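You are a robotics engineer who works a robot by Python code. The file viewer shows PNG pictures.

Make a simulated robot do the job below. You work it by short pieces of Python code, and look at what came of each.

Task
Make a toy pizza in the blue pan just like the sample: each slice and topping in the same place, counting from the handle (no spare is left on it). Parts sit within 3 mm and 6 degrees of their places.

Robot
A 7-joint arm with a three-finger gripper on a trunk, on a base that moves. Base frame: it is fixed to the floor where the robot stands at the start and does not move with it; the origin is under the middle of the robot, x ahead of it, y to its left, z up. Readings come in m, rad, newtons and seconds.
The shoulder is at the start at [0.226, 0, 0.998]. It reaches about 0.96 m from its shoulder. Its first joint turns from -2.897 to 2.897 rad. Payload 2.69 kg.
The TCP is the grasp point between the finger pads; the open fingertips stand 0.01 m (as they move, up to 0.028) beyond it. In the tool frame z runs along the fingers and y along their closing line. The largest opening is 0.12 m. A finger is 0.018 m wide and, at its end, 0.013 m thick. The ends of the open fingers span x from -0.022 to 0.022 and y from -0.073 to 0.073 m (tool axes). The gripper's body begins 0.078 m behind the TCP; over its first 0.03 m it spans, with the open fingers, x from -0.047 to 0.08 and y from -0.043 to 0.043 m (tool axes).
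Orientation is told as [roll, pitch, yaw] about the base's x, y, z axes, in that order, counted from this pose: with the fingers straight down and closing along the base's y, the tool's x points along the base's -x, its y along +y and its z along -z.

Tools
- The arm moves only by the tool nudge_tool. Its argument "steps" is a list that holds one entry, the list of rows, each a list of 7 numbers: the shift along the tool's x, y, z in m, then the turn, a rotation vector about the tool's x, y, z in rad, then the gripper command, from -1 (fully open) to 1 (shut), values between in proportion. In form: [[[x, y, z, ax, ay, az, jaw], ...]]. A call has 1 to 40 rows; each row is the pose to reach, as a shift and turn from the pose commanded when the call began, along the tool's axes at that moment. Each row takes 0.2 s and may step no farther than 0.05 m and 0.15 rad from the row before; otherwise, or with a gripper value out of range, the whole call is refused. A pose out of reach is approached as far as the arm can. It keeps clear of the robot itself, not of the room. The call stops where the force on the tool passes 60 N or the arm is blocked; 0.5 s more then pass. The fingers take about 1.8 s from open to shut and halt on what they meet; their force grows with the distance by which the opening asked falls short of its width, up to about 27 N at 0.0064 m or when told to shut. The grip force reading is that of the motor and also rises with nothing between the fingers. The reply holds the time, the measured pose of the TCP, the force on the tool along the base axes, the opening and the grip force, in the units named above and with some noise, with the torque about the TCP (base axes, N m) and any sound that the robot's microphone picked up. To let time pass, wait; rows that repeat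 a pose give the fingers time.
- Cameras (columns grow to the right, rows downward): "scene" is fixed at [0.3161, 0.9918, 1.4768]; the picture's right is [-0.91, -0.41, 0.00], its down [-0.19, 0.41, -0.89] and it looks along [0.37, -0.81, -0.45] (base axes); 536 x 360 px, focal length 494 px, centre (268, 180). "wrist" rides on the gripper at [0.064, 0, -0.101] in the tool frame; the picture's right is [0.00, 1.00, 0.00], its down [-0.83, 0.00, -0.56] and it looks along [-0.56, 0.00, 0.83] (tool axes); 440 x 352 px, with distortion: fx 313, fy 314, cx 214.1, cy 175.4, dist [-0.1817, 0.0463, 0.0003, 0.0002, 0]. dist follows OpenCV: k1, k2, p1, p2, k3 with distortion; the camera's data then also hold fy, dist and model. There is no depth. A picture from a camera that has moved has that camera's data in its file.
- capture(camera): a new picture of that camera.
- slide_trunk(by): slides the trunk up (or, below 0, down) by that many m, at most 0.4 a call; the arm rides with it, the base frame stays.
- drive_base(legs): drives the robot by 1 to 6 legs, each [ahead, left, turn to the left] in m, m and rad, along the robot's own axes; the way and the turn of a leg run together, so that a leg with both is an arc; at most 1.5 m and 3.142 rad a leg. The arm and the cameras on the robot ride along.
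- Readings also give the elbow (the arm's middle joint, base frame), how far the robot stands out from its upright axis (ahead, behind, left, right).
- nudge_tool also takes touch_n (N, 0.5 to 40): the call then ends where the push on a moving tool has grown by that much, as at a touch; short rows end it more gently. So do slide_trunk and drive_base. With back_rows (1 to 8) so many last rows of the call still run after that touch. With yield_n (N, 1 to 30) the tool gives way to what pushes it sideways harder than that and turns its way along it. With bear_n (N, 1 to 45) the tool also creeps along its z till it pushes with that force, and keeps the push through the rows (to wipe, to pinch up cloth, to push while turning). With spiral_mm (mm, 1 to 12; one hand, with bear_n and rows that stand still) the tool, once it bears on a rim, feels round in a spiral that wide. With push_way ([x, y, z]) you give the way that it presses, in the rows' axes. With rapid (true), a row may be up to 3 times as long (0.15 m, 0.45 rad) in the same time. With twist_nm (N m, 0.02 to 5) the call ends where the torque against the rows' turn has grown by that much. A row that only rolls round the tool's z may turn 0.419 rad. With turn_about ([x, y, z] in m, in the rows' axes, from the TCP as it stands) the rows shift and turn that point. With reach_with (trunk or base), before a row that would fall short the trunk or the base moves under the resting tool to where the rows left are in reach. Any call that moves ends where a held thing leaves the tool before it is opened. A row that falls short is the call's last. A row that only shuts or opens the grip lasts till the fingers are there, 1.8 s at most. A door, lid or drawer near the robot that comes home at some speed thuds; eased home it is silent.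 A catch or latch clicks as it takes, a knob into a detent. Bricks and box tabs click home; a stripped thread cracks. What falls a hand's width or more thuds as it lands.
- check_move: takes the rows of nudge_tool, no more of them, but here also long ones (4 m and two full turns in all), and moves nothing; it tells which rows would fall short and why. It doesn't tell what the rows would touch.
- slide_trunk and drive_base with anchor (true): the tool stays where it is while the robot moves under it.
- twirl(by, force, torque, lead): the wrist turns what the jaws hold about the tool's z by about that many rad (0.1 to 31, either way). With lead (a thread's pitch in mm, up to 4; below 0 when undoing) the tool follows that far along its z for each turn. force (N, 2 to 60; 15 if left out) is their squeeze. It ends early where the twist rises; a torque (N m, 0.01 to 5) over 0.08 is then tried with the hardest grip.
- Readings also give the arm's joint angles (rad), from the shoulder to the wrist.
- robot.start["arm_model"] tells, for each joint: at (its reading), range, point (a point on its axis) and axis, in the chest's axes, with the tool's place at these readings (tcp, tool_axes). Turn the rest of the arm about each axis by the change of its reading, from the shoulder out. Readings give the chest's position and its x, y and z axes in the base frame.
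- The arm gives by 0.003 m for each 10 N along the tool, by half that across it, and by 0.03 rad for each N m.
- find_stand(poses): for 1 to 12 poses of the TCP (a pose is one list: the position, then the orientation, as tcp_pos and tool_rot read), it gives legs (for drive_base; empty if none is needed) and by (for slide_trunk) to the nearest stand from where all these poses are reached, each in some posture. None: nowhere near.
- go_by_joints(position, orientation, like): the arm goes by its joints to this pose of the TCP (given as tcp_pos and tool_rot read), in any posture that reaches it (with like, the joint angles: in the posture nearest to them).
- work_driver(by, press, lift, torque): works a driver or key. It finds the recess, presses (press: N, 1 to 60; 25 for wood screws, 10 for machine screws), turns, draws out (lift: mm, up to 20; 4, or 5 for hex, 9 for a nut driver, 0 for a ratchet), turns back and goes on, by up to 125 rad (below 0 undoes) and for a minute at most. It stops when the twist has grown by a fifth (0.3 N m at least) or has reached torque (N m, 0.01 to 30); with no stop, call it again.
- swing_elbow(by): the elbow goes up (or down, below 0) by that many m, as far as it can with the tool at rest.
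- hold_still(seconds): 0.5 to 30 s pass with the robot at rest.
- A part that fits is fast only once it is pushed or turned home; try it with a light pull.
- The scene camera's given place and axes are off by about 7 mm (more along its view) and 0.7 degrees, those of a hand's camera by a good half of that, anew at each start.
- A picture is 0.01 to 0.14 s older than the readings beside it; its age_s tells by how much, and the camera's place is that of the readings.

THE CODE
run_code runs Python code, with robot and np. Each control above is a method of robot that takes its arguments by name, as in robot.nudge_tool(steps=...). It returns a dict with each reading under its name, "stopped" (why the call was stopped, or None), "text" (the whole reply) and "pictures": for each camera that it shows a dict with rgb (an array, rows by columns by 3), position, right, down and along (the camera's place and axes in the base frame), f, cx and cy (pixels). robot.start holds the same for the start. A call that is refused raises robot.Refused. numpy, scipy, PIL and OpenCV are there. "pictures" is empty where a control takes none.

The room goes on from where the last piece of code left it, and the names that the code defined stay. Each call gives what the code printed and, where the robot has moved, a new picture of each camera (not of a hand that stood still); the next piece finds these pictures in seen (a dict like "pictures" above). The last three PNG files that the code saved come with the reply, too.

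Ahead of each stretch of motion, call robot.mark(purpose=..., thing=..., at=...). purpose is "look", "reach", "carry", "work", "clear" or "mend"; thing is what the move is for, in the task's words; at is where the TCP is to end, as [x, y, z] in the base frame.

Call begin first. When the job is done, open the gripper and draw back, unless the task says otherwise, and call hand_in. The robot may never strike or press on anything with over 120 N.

Request:
begin()

```text
The code runs in /workdir/runs/start0.
time_s: 0.0
tcp_pos: [0.4791, 0.1469, 1.1115]
tool_rot: [0.0, 0.0, 0.001]
ft_force: [0.6, -0.1, 0.0]
wrist_torque: [-0.02, 0.02, 0.02]
opening: 0.1198
finger_force: 0.0
joint angles: [0.637, 2.002, -0.785, 1.976, -0.791, 2.011, -1.44]
elbow: [0.4931, -0.1667, 1.1709]
trunk travel left (down, up): [-0.575, 0.038]
robot x, y, heading: [-0.001, -0.0009, -0.001]
stands out: [0.567, 0.306, 0.306, 0.306]
chest position: [0.1263, -0.0002, 0.9984]
chest axes: [[1.0, 0.0, 0.0], [0.0, 1.0, 0.0], [0.0, 0.0, 1.0]]
at 0 s; pictures: scene, wrist
```

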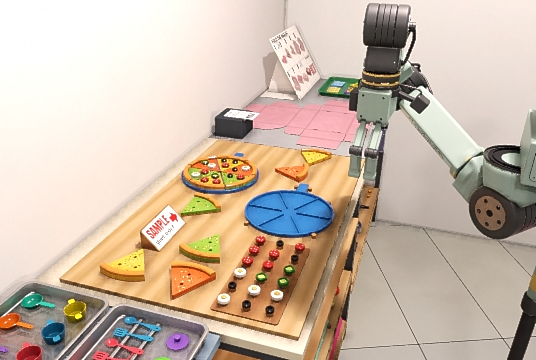

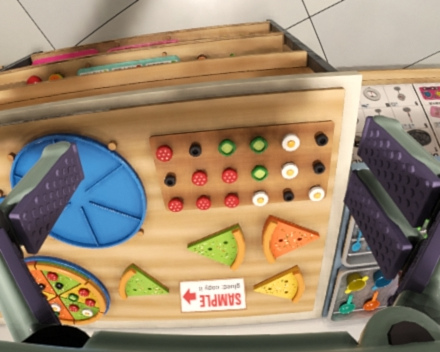

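```python
import cv2, json
from PIL import Image
print(robot.start.keys())
for k,v in robot.start.items():
    if k not in('pictures',): print(k, v)
for c,p in robot.start['pictures'].items():
    print(c,{k:(v if k!='rgb' else v.shape) for k,v in p.items()})
def save(img,name,s=3,box=None):
    if box is not None:
        x0,y0,x1,y1=box; img=img[y0:y1,x0:x1]
    im=cv2.resize(img,None,fx=s,fy=s,interpolation=cv2.INTER_CUBIC)
    Image.fromarray(im).save(name)
S0=robot.start['pictures']['scene']; W0=robot.start['pictures']['wrist']
save(S0['rgb'],'a.png',4,(80,130,380,345))
save(W0['rgb'],'b.png',3)
```

```text
dict_keys(['stopped', 'text', 'time_s', 'tcp_pos', 'tool_rot', 'ft_force', 'wrist_torque', 'opening', 'finger_force', 'joint angles', 'elbow', 'trunk travel left (down, up)', 'robot x, y, heading', 'stands out', 'chest position', 'chest axes', 'pictures', 'arm_model'])
stopped None
text time_s: 0.0
tcp_pos: [0.4791, 0.1469, 1.1115]
tool_rot: [0.0, 0.0, 0.001]
ft_force: [0.6, -0.1, 0.0]
wrist_torque: [-0.02, 0.02, 0.02]
opening: 0.1198
finger_force: 0.0
joint angles: [0.637, 2.002, -0.785, 1.976, -0.791, 2.011, -1.44]
elbow: [0.4931, -0.1667, 1.1709]
trunk travel left (down, up): [-0.575, 0.038]
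robot x, y, heading: [-0.001, -0.0009, -0.001]
stands out: [0.567, 0.306, 0.306, 0.306]
chest position: [0.1263, -0.0002, 0.9984]
chest axes: [[1.0, 0.0, 0.0], [0.0, 1.0, 0.0], [0.0, 0.0, 1.0]]
time_s 0.0
tcp_pos [0.4791, 0.1469, 1.1115]
tool_rot [0.0, 0.0, 0.001]
ft_force [0.6, -0.1, 0.0]
wrist_torque [-0.02, 0.02, 0.02]
opening 0.1198
finger_force 0.0
joint angles [0.637, 2.002, -0.785, 1.976, -0.791, 2.011, -1.44]
elbow [0.4931, -0.1667, 1.1709]
trunk travel left (down, up) [-0.575, 0.038]
robot x, y, heading [-0.001, -0.0009, -0.001]
stands out [0.567, 0.306, 0.306, 0.306]
chest position [0.1263, -0.0002, 0.9984]
chest axes [[1.0, 0.0, 0.0], [0.0, 1.0, 0.0], [0.0, 0.0, 1.0]]
arm_model {'at': [0.63774, 2.00207, -0.78575, 1.97606, -0.78976, 2.00992, -1.43937], 'range': [[-2.86234, 2.86234], [-1.15192, 2.16421], [-2.56563, 2.56563], [0.03491, 2.56563], [-2.86234, 2.86234], [-2.00713, 2.00713], [-3.00197, 3.00197]], 'point': [[0.1, 0.0, 0.1], [0.1, 0.0, 0.0], [0.1788, -0.0584, 0.0451], [0.3692, -0.1685, 0.1731], [0.3818, -0.0723, 0.2446], [0.3527, 0.1473, 0.3487], [0.3527, 0.1473, 0.2787]], 'axis': [[0.0, 0.0, -1.0], [-0.5954, -0.8034, 0.0], [0.7299, -0.5409, 0.418], [-0.6584, -0.3919, 0.6426], [-0.1189, 0.8972, 0.4254], [-0.9913, -0.1312, -0.0002], [0.0002, 0.0002, -1.0]], 'slides': [False, False, False, False, False, False, False], 'tcp': [0.3527, 0.1474, 0.1133], 'tool_axes': [[-1.0, -0.0002, -0.0002], [-0.0002, 1.0, 0.0002], [0.0002, 0.0002, -1.0]]}
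scene {'position': array([0.3161, 0.9918, 1.4768]), 'right': array([-0.9119, -0.4105,  0.    ]), 'down': array([-0.1861,  0.4134, -0.8913]), 'along': array([ 0.3659, -0.8127, -0.4534]), 'f': 494.5, 'cx': 268.0, 'cy': 180.0, 'age_s': 0.066, 'rgb': (360, 536, 3)}
wrist {'position': array([0.4138, 0.1465, 1.2137]), 'right': array([-3.4e-03,  1.0e+00, -1.0e-04]), 'down': array([0.8305, 0.0029, 0.557 ]), 'along': array([ 0.557 ,  0.0018, -0.8305]), 'f': 313.0, 'cx': 214.1, 'cy': 175.4, 'fy': 314.0, 'dist': array([-0.1817,  0.0463,  0.0003,  0.0002,  0.    ]), 'model': 'radial', 'age_s': 0.045, 'rgb': (352, 440, 3)}
at 0 s; pictures: a.png, b.png
```

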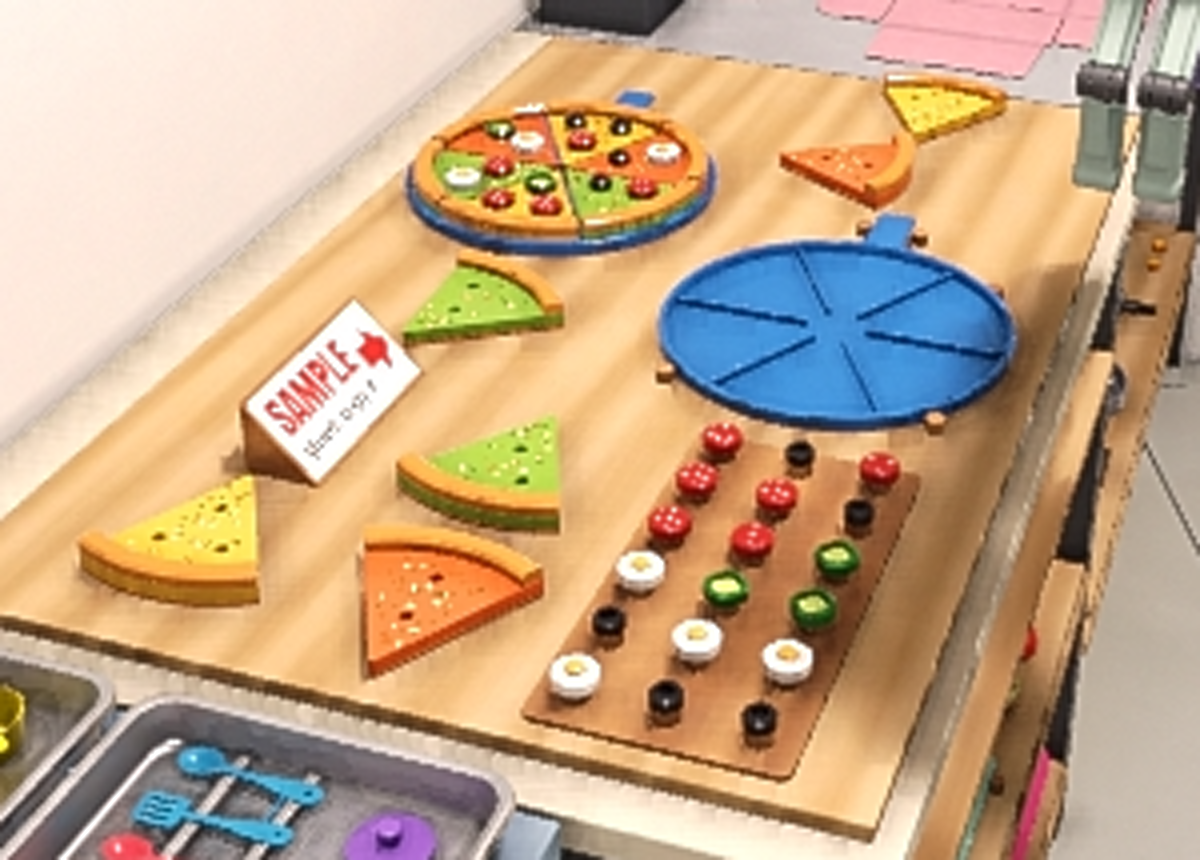

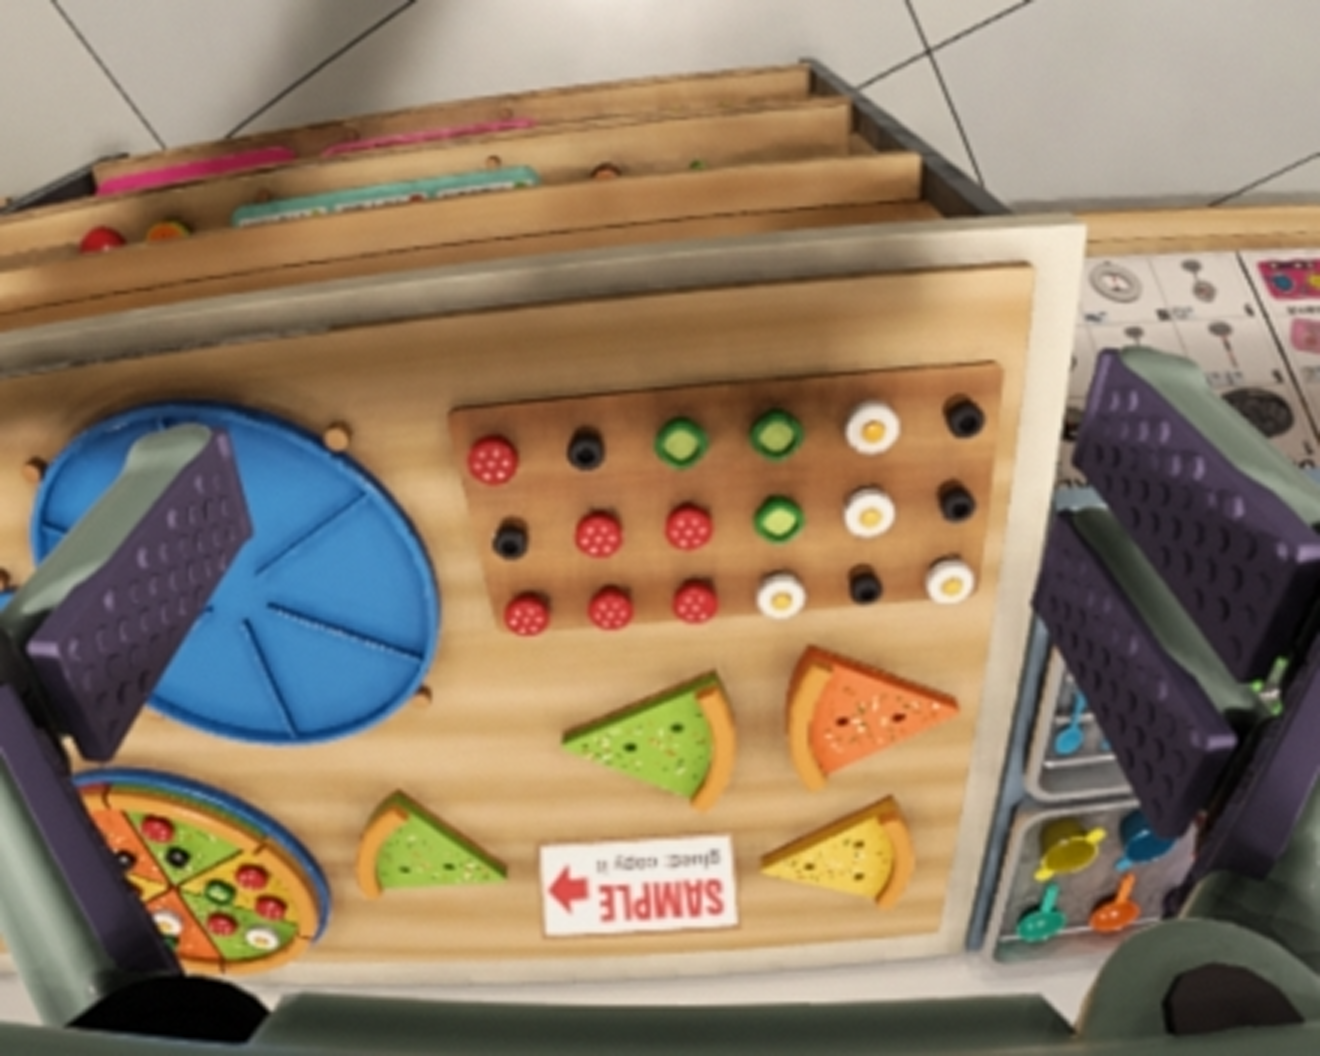

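```python
def cap(cam,n=1):
    ps=[robot.capture(camera=cam)['pictures'][cam] for i in range(n)]
    p=dict(ps[-1]); p['rgb']=np.clip(np.mean([q['rgb'].astype(float) for q in ps],0)+.5,0,255).astype(np.uint8)
    for k in('position','right','down','along'): p[k]=np.mean([q[k] for q in ps],0)
    return p
def Rc(p):
    R=np.array([p['right'],p['down'],p['along']],float).T
    u,s,vt=np.linalg.svd(R); return u@vt
def Kd(p):
    return np.array([[p['f'],0,p['cx']],[0,p.get('fy',p['f']),p['cy']],[0,0,1.]]), np.array(p.get('dist',np.zeros(5)),float)
def ray(p,uv):
    K,d=Kd(p); uv=np.array(uv,float).reshape(-1,1,2)
    n=cv2.undistortPointsIter(uv,K,d,None,None,(3,50,1e-9)).reshape(-1,2)
    r=np.c_[n,np.ones(len(n))]@Rc(p).T
    return r/np.linalg.norm(r,axis=1,keepdims=True)
def onz(p,uv,z):
    r=ray(p,uv); o=np.array(p['position']); t=(z-o[2])/r[:,2]
    return o+r*t[:,None]
def proj(p,X):
    K,d=Kd(p); X=np.array(X,float).reshape(-1,3); c=(X-p['position'])@Rc(p)
    x=c[:,0]/c[:,2]; y=c[:,1]/c[:,2]; r2=x*x+y*y
    k=1+d[0]*r2+d[1]*r2*r2+d[4]*r2**3
    xd=x*k+2*d[2]*x*y+d[3]*(r2+2*x*x); yd=y*k+d[2]*(r2+2*y*y)+2*d[3]*x*y
    return np.c_[K[0,0]*xd+K[0,2],K[1,1]*yd+K[1,2]]
def tri(obs):
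    A=np.zeros((3,3));b=np.zeros(3)
    for p,uv in obs:
        r=ray(p,uv)[0];M=np.eye(3)-np.outer(r,r);A+=M;b+=M@p['position']
    X=np.linalg.solve(A,b)
    return X,[np.round(proj(p,X)[0]-uv,1) for p,uv in obs]
np.set_printoptions(precision=4,suppress=True,linewidth=150)
S1=cap('scene',8); W1=cap('wrist',8)
print(S1['position'],W1['position'],W1['along'])
sc=lambda x,y:((x+.5)/4-.5+80,(y+.5)/4-.5+130)
wr=lambda x,y:((x+.5)/3-.5,(y+.5)/3-.5)
for n,a,b in [('pep00',(879,466),(492,461)),('egg',(575,671),(950,582)),('egg2',(787,655),(873,428)),('pep',(722,437),(527,614)),('boardcorner',(873,832),(1032,265)),('traycorner',(790,778),(1000,364)),('orangetip',(370,665),(958,708)),('greentip',(555,417),(563,742)),('yeltip',(252,477),(762,864)),('gr2tip',(403,333),(507,877)),('peg',(934,420),(337,437))]:
    print(n,tri([(S1,sc(*a)),(W1,wr(*b))]))
save(S1['rgb'],'a.png',10,(170,140,280,205))
save(W1['rgb'],'b.png',8,(10,245,130,335))
```

```text
[0.3161 0.9918 1.4768] [0.4138 0.1465 1.2137] [ 0.557   0.0018 -0.8305]
pep00 (array([0.6489, 0.0709, 0.8038]), [array([0., 0.]), array([-0.,  0.])])
egg (array([0.719 , 0.3153, 0.8125]), [array([0.2, 0.2]), array([-0. ,  0.4])])
egg2 (array([0.6262, 0.2592, 0.8116]), [array([0.4, 0.3]), array([-0. ,  0.7])])
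pep (array([0.7466, 0.0823, 0.8047]), [array([-0. , -0.1]), array([ 0. , -0.1])])
boardcorner (array([0.5495, 0.3331, 0.7881]), [array([0.7, 0.4]), array([-0.1,  1. ])])
traycorner (array([0.5972, 0.3235, 0.7956]), [array([0.2, 0.1]), array([-0. ,  0.3])])
orangetip (array([0.824 , 0.3442, 0.8028]), [array([-0., -0.]), array([ 0., -0.])])
greentip (array([0.8548, 0.0971, 0.7993]), [array([-0.1, -0.2]), array([ 0.1, -0.3])])
yeltip (array([0.9808, 0.2335, 0.8031]), [array([0.2, 0.4]), array([-0.1,  0.5])])
gr2tip (array([0.9985, 0.0487, 0.7995]), [array([-0.2, -0.5]), array([ 0.1, -0.6])])
peg (array([ 0.6436, -0.0134,  0.7873]), [array([0., 0.]), array([-0.,  0.])])
at 0 s; pictures: a.png, b.png
```

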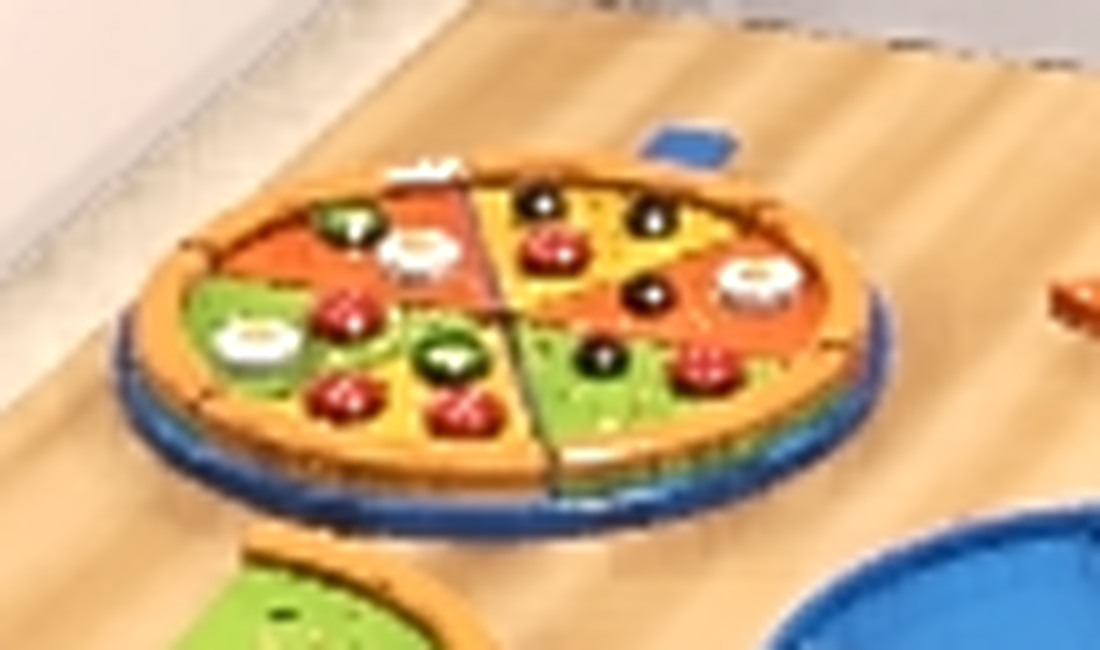

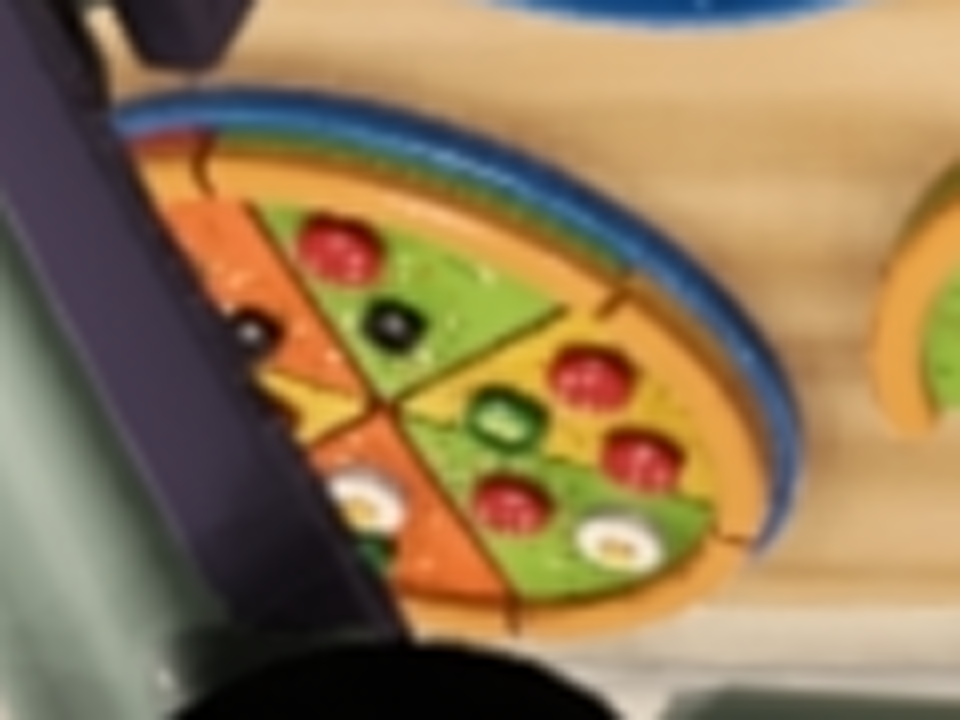

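```python
def top(p,z,x0,x1,y0,y1,res=0.001,grid=0.05,name=None,marks=(),lines=()):
    # picture: up = +x, left = +y
    xs=np.arange(x1,x0,-res); ys=np.arange(y1,y0,-res)
    X,Y=np.meshgrid(xs,ys,indexing='ij')
    P=np.c_[X.ravel(),Y.ravel(),np.full(X.size,z)]
    uv=proj(p,P).astype(np.float32)
    c=(P-p['position'])@Rc(p); bad=(c[:,2]<=0)|(np.hypot(c[:,0],c[:,1])/np.abs(c[:,2])>1.3)
    uv[bad]=-10
    im=cv2.remap(p['rgb'],uv[:,0].reshape(X.shape),uv[:,1].reshape(X.shape),cv2.INTER_CUBIC)
    im=np.ascontiguousarray(im)
    px=lambda x,y:(int(round((y1-y)/res)),int(round((x1-x)/res)))
    if grid:
        for x in np.arange(np.ceil(x0/grid)*grid,x1,grid):
            a=px(x,y1); cv2.line(im,a,(a[0]+12,a[1]),(0,0,0),1); cv2.putText(im,'%.3f'%x,(14,a[1]+4),0,.4,(0,0,0),1)
            for y in np.arange(np.ceil(y0/grid)*grid,y1,grid):
                cv2.drawMarker(im,px(x,y),(0,0,0),cv2.MARKER_CROSS,5,1)
        for y in np.arange(np.ceil(y0/grid)*grid,y1,grid):
            a=px(x1,y); cv2.putText(im,'%.3f'%y,(a[0]-18,12),0,.4,(0,0,0),1)
    for m in marks: cv2.drawMarker(im,px(m[0],m[1]),(255,0,255),cv2.MARKER_CROSS,9,1)
    for l in lines: cv2.polylines(im,[np.array([px(q[0],q[1]) for q in l],np.int32)],False,(255,0,255),1)
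    if name: Image.fromarray(im).save(name)
    return im
top(S1,0.80,0.5,1.12,-0.55,0.42,0.0007,name='a.png')
top(W1,0.80,0.5,1.12,-0.55,0.42,0.0007,name='b.png');
```

```text
at 0 s; pictures: a.png, b.png
```

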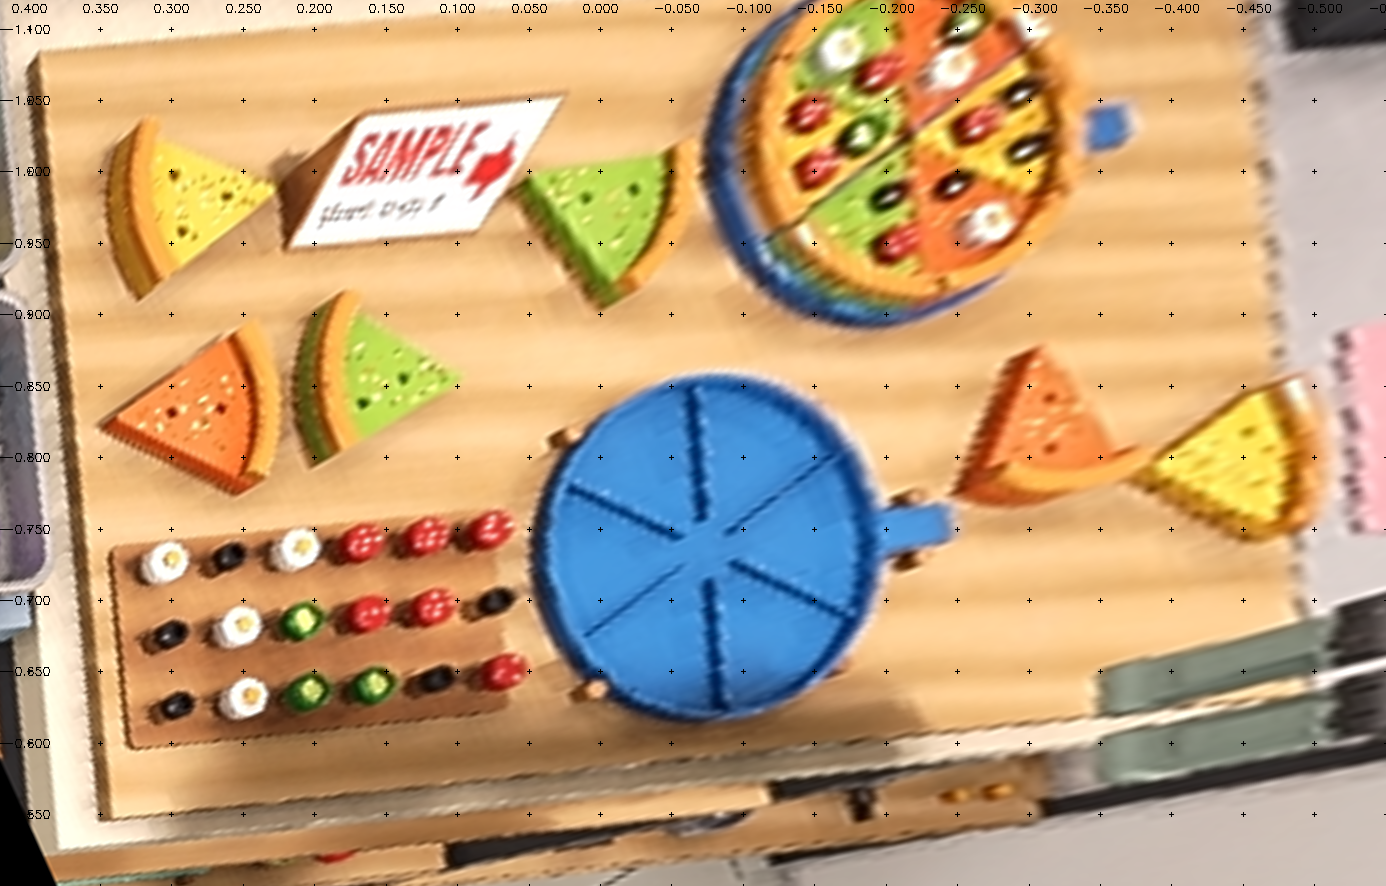

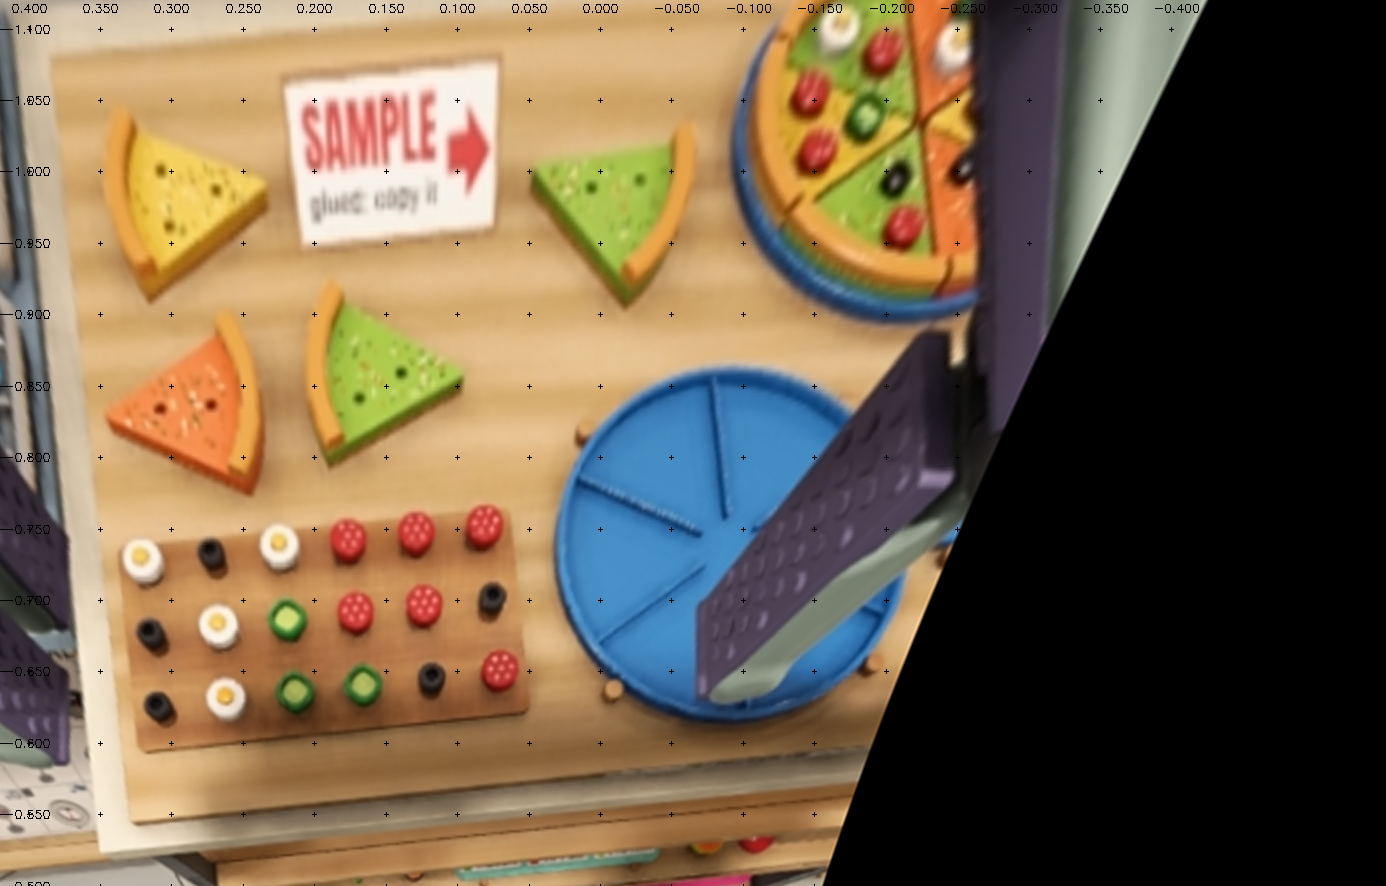

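```python
d2r=np.pi/180
poses=[[0.975,0.335,0.83,0,0,7*d2r],[0.975,0.335,0.92,0,0,7*d2r],[0.80,-0.485,0.83,0,0,5*d2r],[0.80,-0.485,0.92,0,0,5*d2r],[0.968,-0.05,0.83,0,0,-17*d2r],[0.63,0.07,0.83,0,0,0],[0.635,-0.04,0.83,0,0,-115*d2r]]
for ps in (poses,poses[:2],poses[2:4],poses[4:]):
    try:
        r=robot.find_stand(poses=ps); print(r['text'])
    except Exception as e: print(e)
for z in (0,0.2,0.4,0.6):
    print(z,onz(W1,[wr(805,62),wr(125,160),wr(460,105)],z))
save(S1['rgb'],'a.png',4,(280,130,536,360))
```

```text
legs: None
by: None
legs: [[0.225, 0.15, 0.0]]
by: 0.0
legs: [[0.15, -0.15, 0.0]]
by: 0.0
legs: [[0.225, -0.15, 0.0]]
by: -0.1
0 [[ 0.5482  0.3433  0.    ]
 [ 0.6464 -0.5392  0.    ]
 [ 0.6005 -0.0802  0.    ]]
0.2 [[ 0.526   0.3109  0.2   ]
 [ 0.6081 -0.4262  0.2   ]
 [ 0.5697 -0.0429  0.2   ]]
0.4 [[ 0.5039  0.2785  0.4   ]
 [ 0.5697 -0.3132  0.4   ]
 [ 0.539  -0.0055  0.4   ]]
0.6 [[ 0.4817  0.246   0.6   ]
 [ 0.5314 -0.2002  0.6   ]
 [ 0.5082  0.0319  0.6   ]]
at 0 s; pictures: scene, wrist, a.png
```

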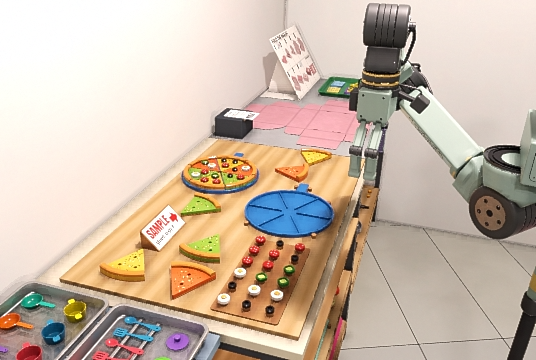

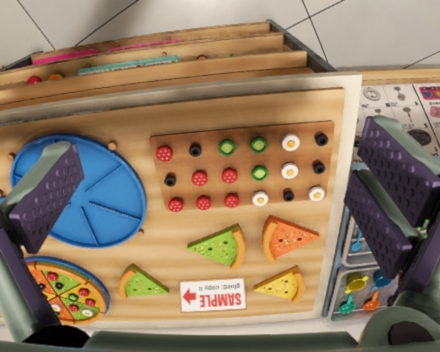

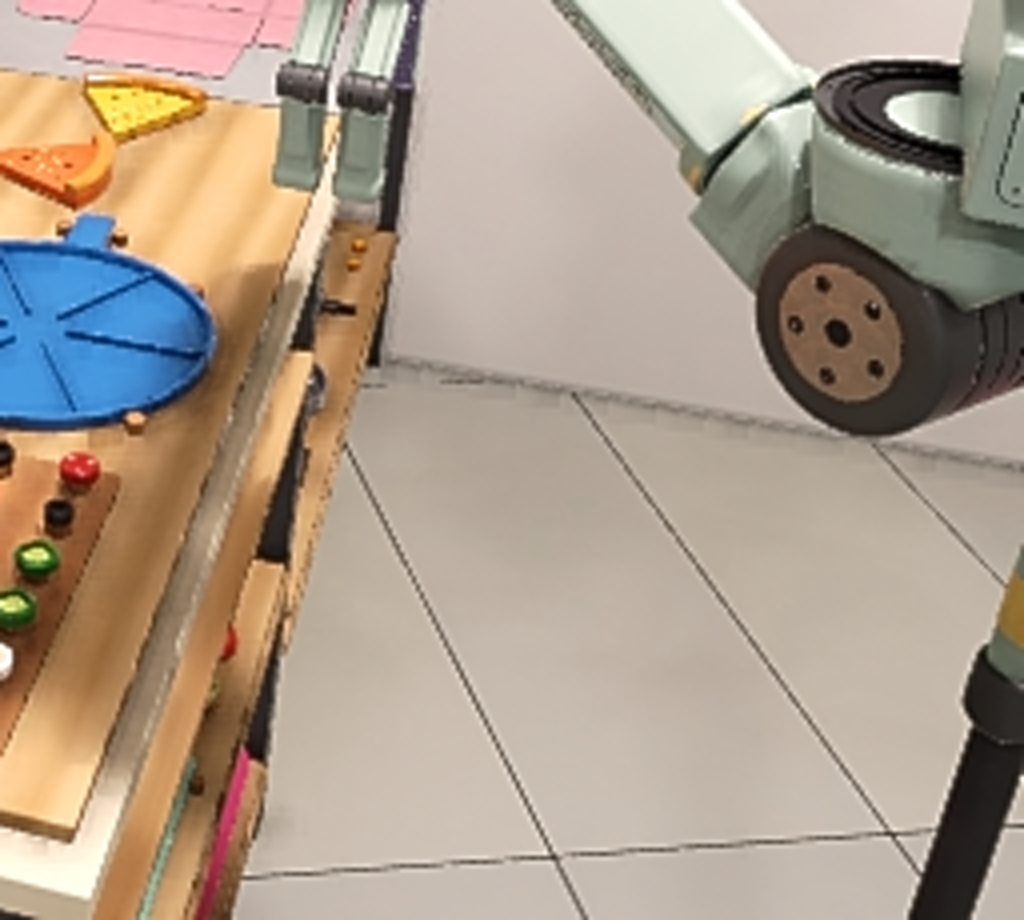

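```python
from scipy.spatial.transform import Rotation as Rot
R0=np.diag([-1.,1,-1])
def Rt(rpy): return Rot.from_euler('xyz',rpy).as_matrix()@R0
def Ryaw(psi): return Rt([0,0,psi])
cur={'p':np.array(robot.start['tcp_pos']),'R':Rt([0,0,0.001])}
def row(p,R,jaw,ref=None):
    ref=ref or cur
    return list(ref['R'].T@(np.array(p)-ref['p']))+list(Rot.from_matrix(ref['R'].T@R).as_rotvec())+[jaw]
for d in ([0.15,0.02],[0.18,0.02]):
  print('=====',d)
  for q in poses+[[0.635,-0.04,0.83,0,0,0],[0.645,0.07,0.83,0,0,1.0],[0.645,0.07,0.88,0,0,-1.0]]:
    p=np.array(q[:3])-[d[0],d[1],0]
    try:
        r=robot.check_move(steps=[[row(p,Rt(q[3:]),0)]]); print(np.array(q),r['text'])
    except Exception as e: print(q,e)
```

```text
===== [0.15, 0.02]
[0.975  0.335  0.83   0.     0.     0.1222] every row is in reach
[0.975  0.335  0.92   0.     0.     0.1222] every row is in reach
[ 0.8    -0.485   0.83    0.      0.      0.0873] would fall short: row 1 (row 1: joint 6, 7 at its end (1 is at the shoulder); short by 0.194 m and 0.035 rad; another posture of the arm reaches the last pose; with reach_with the robot looks for a place from which the rows are in reach)
[ 0.8    -0.485   0.92    0.      0.      0.0873] would fall short: row 1 (row 1: joint 6, 7 at its end (1 is at the shoulder); short by 0.189 m and 0.035 rad; another posture of the arm reaches the last pose; with reach_with the robot looks for a place from which the rows are in reach)
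[ 0.968  -0.05    0.83    0.      0.     -0.2967] every row is in reach
[0.63 0.07 0.83 0.   0.   0.  ] would fall short: row 1 (row 1: joint 4 at its end (1 is at the shoulder); short by 0.013 m and 0.0 rad; the last pose is in reach with the trunk moved by -0.05 m; with reach_with the robot looks for a place from which the rows are in reach)
[ 0.635  -0.04    0.83    0.      0.     -2.0071] every row is in reach
[ 0.635 -0.04   0.83   0.     0.     0.   ] every row is in reach
[0.645 0.07  0.83  0.    0.    1.   ] every row is in reach
[ 0.645  0.07   0.88   0.     0.    -1.   ] every row is in reach
===== [0.18, 0.02]
[0.975  0.335  0.83   0.     0.     0.1222] every row is in reach
[0.975  0.335  0.92   0.     0.     0.1222] every row is in reach
[ 0.8    -0.485   0.83    0.      0.      0.0873] would fall short: row 1 (row 1: joint 6, 7 at its end (1 is at the shoulder); short by 0.191 m and 0.017 rad; another posture of the arm reaches the last pose; with reach_with the robot looks for a place from which the rows are in reach)
[ 0.8    -0.485   0.92    0.      0.      0.0873] would fall short: row 1 (row 1: joint 6, 7 at its end (1 is at the shoulder); short by 0.186 m and 0.035 rad; another posture of the arm reaches the last pose; with reach_with the robot looks for a place from which the rows are in reach)
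[ 0.968  -0.05    0.83    0.      0.     -0.2967] every row is in reach
[0.63 0.07 0.83 0.   0.   0.  ] would fall short: row 1 (row 1: joint 4 at its end (1 is at the shoulder); short by 0.064 m and 0.0 rad; the last pose is in reach with the trunk moved by -0.1 m; with reach_with the robot looks for a place from which the rows are in reach)
[ 0.635  -0.04    0.83    0.      0.     -2.0071] would fall short: row 1 (row 1: joint 4 at its end (1 is at the shoulder); short by 0.088 m and 0.506 rad; the last pose is in reach with the trunk moved by -0.1 m; with reach_with the robot looks for a place from which the rows are in reach)
[ 0.635 -0.04   0.83   0.     0.     0.   ] would fall short: row 1 (row 1: joint 4 at its end (1 is at the shoulder); short by 0.088 m and 0.0 rad; the last pose is in reach with the trunk moved by -0.1 m; with reach_with the robot looks for a place from which the rows are in reach)
[0.645 0.07  0.83  0.    0.    1.   ] would fall short: row 1 (row 1: joint 4 at its end (1 is at the shoulder); short by 0.043 m and 0.14 rad; the last pose is in reach with the trunk moved by -0.1 m; with reach_with the robot looks for a place from which the rows are in reach)
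[ 0.645  0.07   0.88   0.     0.    -1.   ] would fall short: row 1 (row 1: joint 4 at its end (1 is at the shoulder); short by 0.005 m and 0.017 rad; the last pose is in reach with the trunk moved by -0.05 m; with reach_with the robot looks for a place from which the rows are in reach)
at 0 s; pictures: scene, wrist
```

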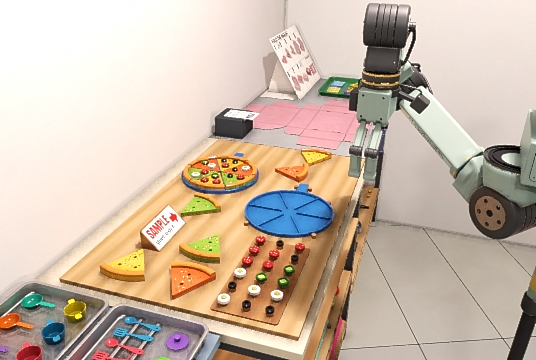

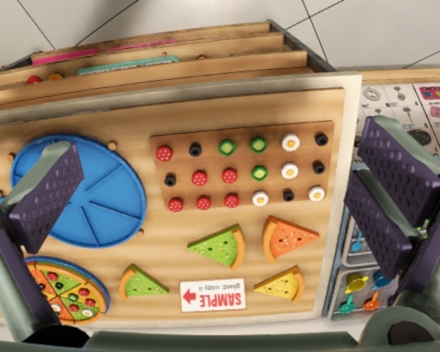

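```python
LOG=[]; PICS={}
def st(r):
    print('t',r['time_s'],'p',np.array(r['tcp_pos']),'rot',np.round(np.array(r['tool_rot'])/d2r,2),'F',r['ft_force'],'T',r['wrist_torque'],'open',r['opening'],'ff',r['finger_force'],'stopped',r['stopped'])
    print('   q',r['joint angles'],'elbow',r['elbow'])
    extra=[l for l in r['text'].split('\n') if l.split(':')[0] not in ('time_s','tcp_pos','tool_rot','ft_force','wrist_torque','opening','finger_force','joint angles','elbow','trunk travel left (down, up)','robot x, y, heading','stands out','chest position','chest axes')]
    if extra: print('   ',extra)
robot.mark(purpose='reach',thing='yellow slice',at=[0.63,0.167,1.11])
r=robot.drive_base(legs=[[0.15,0.02,0]])
print(r['text'])
rr=robot.capture(camera='wrist'); print(rr.keys()); print(rr['text'])
W2=cap('wrist',8); PICS['W1']=W1; PICS['W2']=W2
print({k:v for k,v in W2.items() if k!='rgb'})
save(W2['rgb'],'a.png',3)
top(W2,0.80,0.55,1.15,-0.35,0.42,0.0006,name='b.png');
```

```text
time_s: 1.7
tcp_pos: [0.6295, 0.1678, 1.1108]
tool_rot: [0.0, 0.0, 0.001]
ft_force: [0.1, -0.7, -0.9]
wrist_torque: [0.01, 0.01, -0.01]
opening: 0.1198
finger_force: 0.0
joint angles: [0.637, 2.002, -0.785, 1.976, -0.791, 2.011, -1.44]
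elbow: [0.6472, -0.146, 1.1688]
trunk travel left (down, up): [-0.575, 0.038]
robot x, y, heading: [0.1507, 0.0198, 0.0]
stands out: [0.567, 0.306, 0.306, 0.306]
chest position: [0.276, 0.02, 0.9981]
chest axes: [[1.0, 0.0001, -0.0002], [-0.0001, 1.0, 0.0], [0.0002, 0.0, 1.0]]
dict_keys(['stopped', 'text', 'taken', 'pictures'])
taken
{'position': array([0.5637, 0.1672, 1.2132]), 'right': array([-0.006 ,  1.    ,  0.0003]), 'down': array([0.8312, 0.0049, 0.556 ]), 'along': array([ 0.556 ,  0.0035, -0.8312]), 'f': 313.0, 'cx': 214.1, 'cy': 175.4, 'fy': 314.0, 'dist': array([-0.1817,  0.0463,  0.0003,  0.0002,  0.    ]), 'model': 'radial', 'age_s': 0.032}
at 2 s; pictures: scene, wrist, a.png, b.png
```

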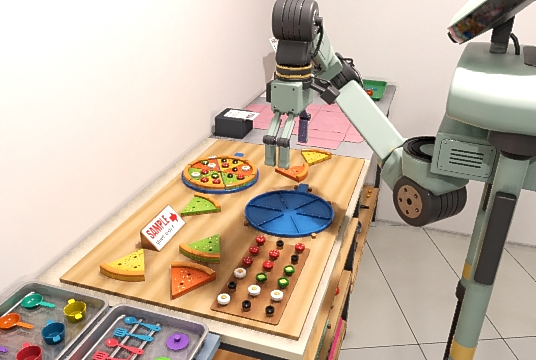

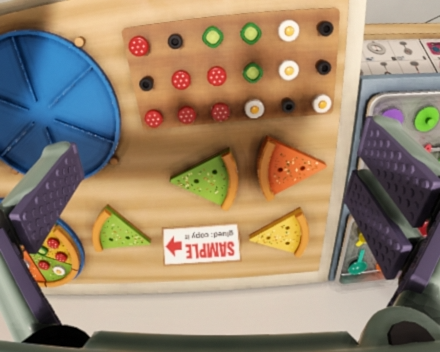

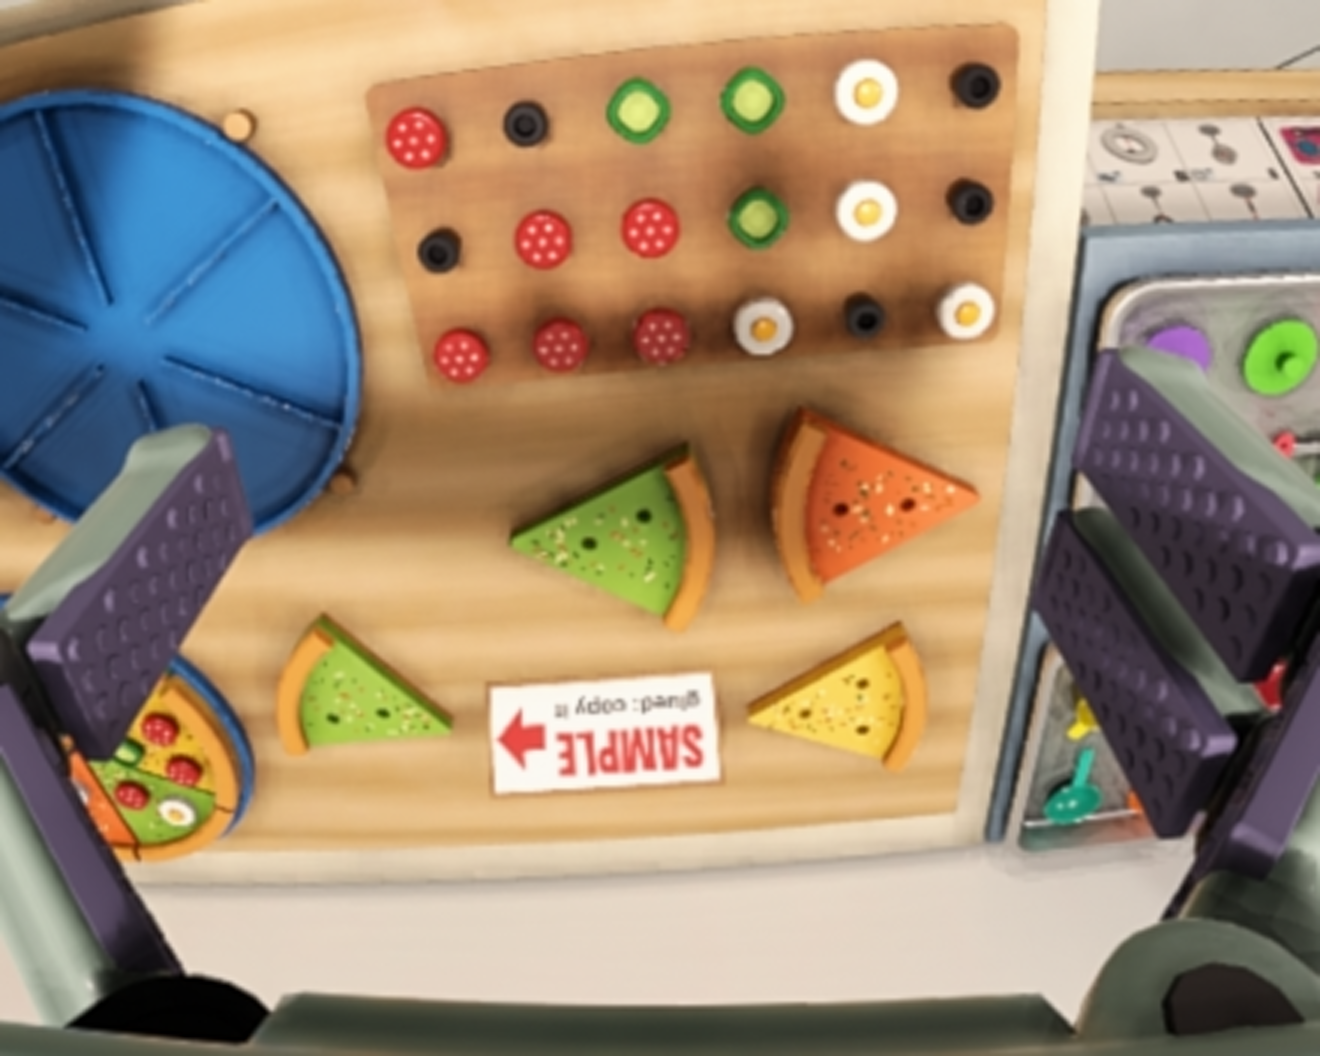

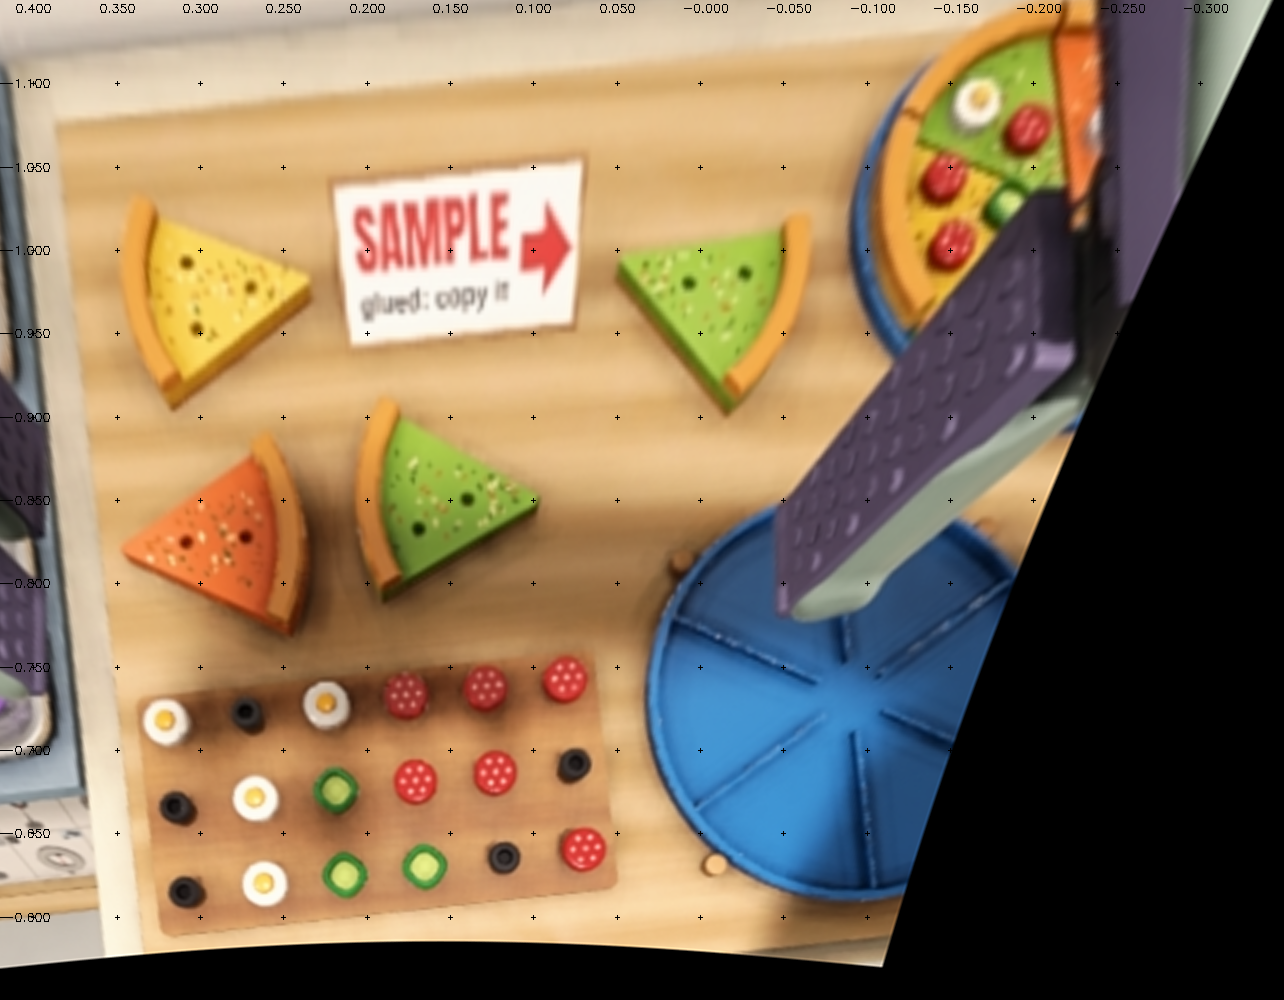

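```python
from scipy.interpolate import CubicSpline
cur={'p':np.array([0.6295,0.1675,1.1112]),'R':Ryaw(0.001),'psi':0.001,'open':0.12}
jawof=lambda o: float(np.clip(1-o/0.06,-1,1))
def plan(way,vmax=0.042,wmax=0.13,minrows=3,ease=True,jawspan=(0,1),blend=0.03):
    """way: list of (p,psi,open); smooth path through them (corners rounded)"""
    pts=np.array([list(cur['p'])+[cur['psi'],cur['open']]]+[list(w[0])+[w[1],w[2]] for w in way],float)
    seg=np.maximum(np.maximum(np.linalg.norm(np.diff(pts[:,:3],axis=0),axis=1)/vmax,np.abs(np.diff(pts[:,3]))/wmax),np.abs(np.diff(pts[:,4]))/0.013)
    seg=np.maximum(seg,1e-3); s=np.r_[0,np.cumsum(seg)]
    N=2000; ss=np.linspace(0,s[-1],N)
    P=np.stack([np.interp(ss,s,pts[:,k]) for k in range(5)],1)
    if len(way)>1 and blend>0:
        h=int(min(blend/vmax,seg[0]*.9,seg[-1]*.9)/s[-1]*N)
        if h>1:
            pad=np.r_[2*P[0]-P[h:0:-1],P,2*P[-1]-P[-2:-h-2:-1]]
            ker=np.ones(2*h+1)/(2*h+1)
            P=np.stack([np.convolve(pad[:,k],ker,'valid') for k in range(5)],1)
    L=s[-1]; ta=2.0 if ease else 0
    n=max(minrows,int(np.ceil(L+ta)))
    t=np.arange(1,n+1,dtype=float)
    if ease:
        a=min(ta,n/2); v=L/(n-a)
        u=np.where(t<a,v*t*t/(2*a),np.where(t>n-a,L-v*(n-t)**2/(2*a),v*(t-a/2)))
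    else: u=L*t/n
    return np.stack([np.interp(u,ss,P[:,k]) for k in range(5)],1)
def rows_of(Q): return [row(q[:3],Ryaw(q[3]),jawof(q[4])) for q in Q]
def run(Q,check=True,**kw):
    global last
    rows=rows_of(Q)
    if check:
        c=robot.check_move(steps=[rows])['text']
        if 'every row is in reach' not in c: print('CHECK:',c); raise RuntimeError('not in reach')
    r=robot.nudge_tool(steps=[rows],**kw); last=r; LOG.append(r)
    q=Q[-1]
    if r['stopped'] is None:
        cur.update(p=q[:3].copy(),psi=q[3],R=Ryaw(q[3]),open=q[4])
    else:
        cur.update(p=np.array(r['tcp_pos']),psi=q[3],R=Ryaw(q[3]),open=q[4])
    st(r); print('   cmd',cur['p'],round(cur['psi']/d2r,2),'err',np.round((np.array(r['tcp_pos'])-cur['p'])*1000,1))
    return r
def go(way,run_kw={},**kw): return run(plan(way,**kw),**run_kw)
def snap(name,n=6):
    p=cap('wrist',n); p['tcp']=np.array(last['tcp_pos']); p['rot']=np.array(last['tool_rot']); p['open']=last['opening']; p['cmd']=(cur['p'].copy(),cur['psi']); PICS[name]=p
    return p
tgt=[0.96,0.333,0.91]
robot.mark(purpose='reach',thing='yellow slice',at=tgt)
Q=plan([([0.90,0.31,0.97],6*d2r,0.045),(tgt,7*d2r,0.04)]); print(Q)
r=run(Q)
P=snap('Y1a'); save(P['rgb'],'a.png',3)
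top(P,0.815,0.85,1.08,0.18,0.42,0.00025,grid=0.02,name='b.png');
```

```text
[[0.6373 0.1716 1.1072 0.004  0.1179]
 [0.6605 0.1838 1.095  0.0129 0.1114]
 [0.6915 0.2002 1.0788 0.0248 0.1028]
 [0.7225 0.2165 1.0626 0.0367 0.0942]
 [0.7535 0.2328 1.0465 0.0486 0.0856]
 [0.7846 0.2492 1.0303 0.0605 0.077 ]
 [0.8156 0.2655 1.0141 0.0723 0.0684]
 [0.8466 0.2819 0.9979 0.0842 0.0598]
 [0.8776 0.2982 0.9817 0.0961 0.0512]
 [0.9069 0.3123 0.9619 0.1065 0.0449]
 [0.9337 0.3229 0.9363 0.1145 0.0422]
 [0.9534 0.3305 0.9166 0.1203 0.0405]
 [0.96   0.333  0.91   0.1222 0.04  ]]
t 4.9 p [0.9596 0.3324 0.9107] rot [-0.11 -0.23  7.05] F [0.0, -0.7, 0.2] T [0.02, 0.01, 0.0] open 0.0398 ff 0.1 stopped None
   q [-0.024, 1.777, -1.496, 0.913, -1.454, 1.754, -2.309] elbow [0.7288, 0.0615, 1.0737]
    ["joints allow a turn about the tool's z of: [5.411, -0.698]"]
   cmd [0.96  0.333 0.91 ] 7.0 err [-0.4 -0.6  0.7]
at 5 s; pictures: scene, wrist, a.png, b.png
```

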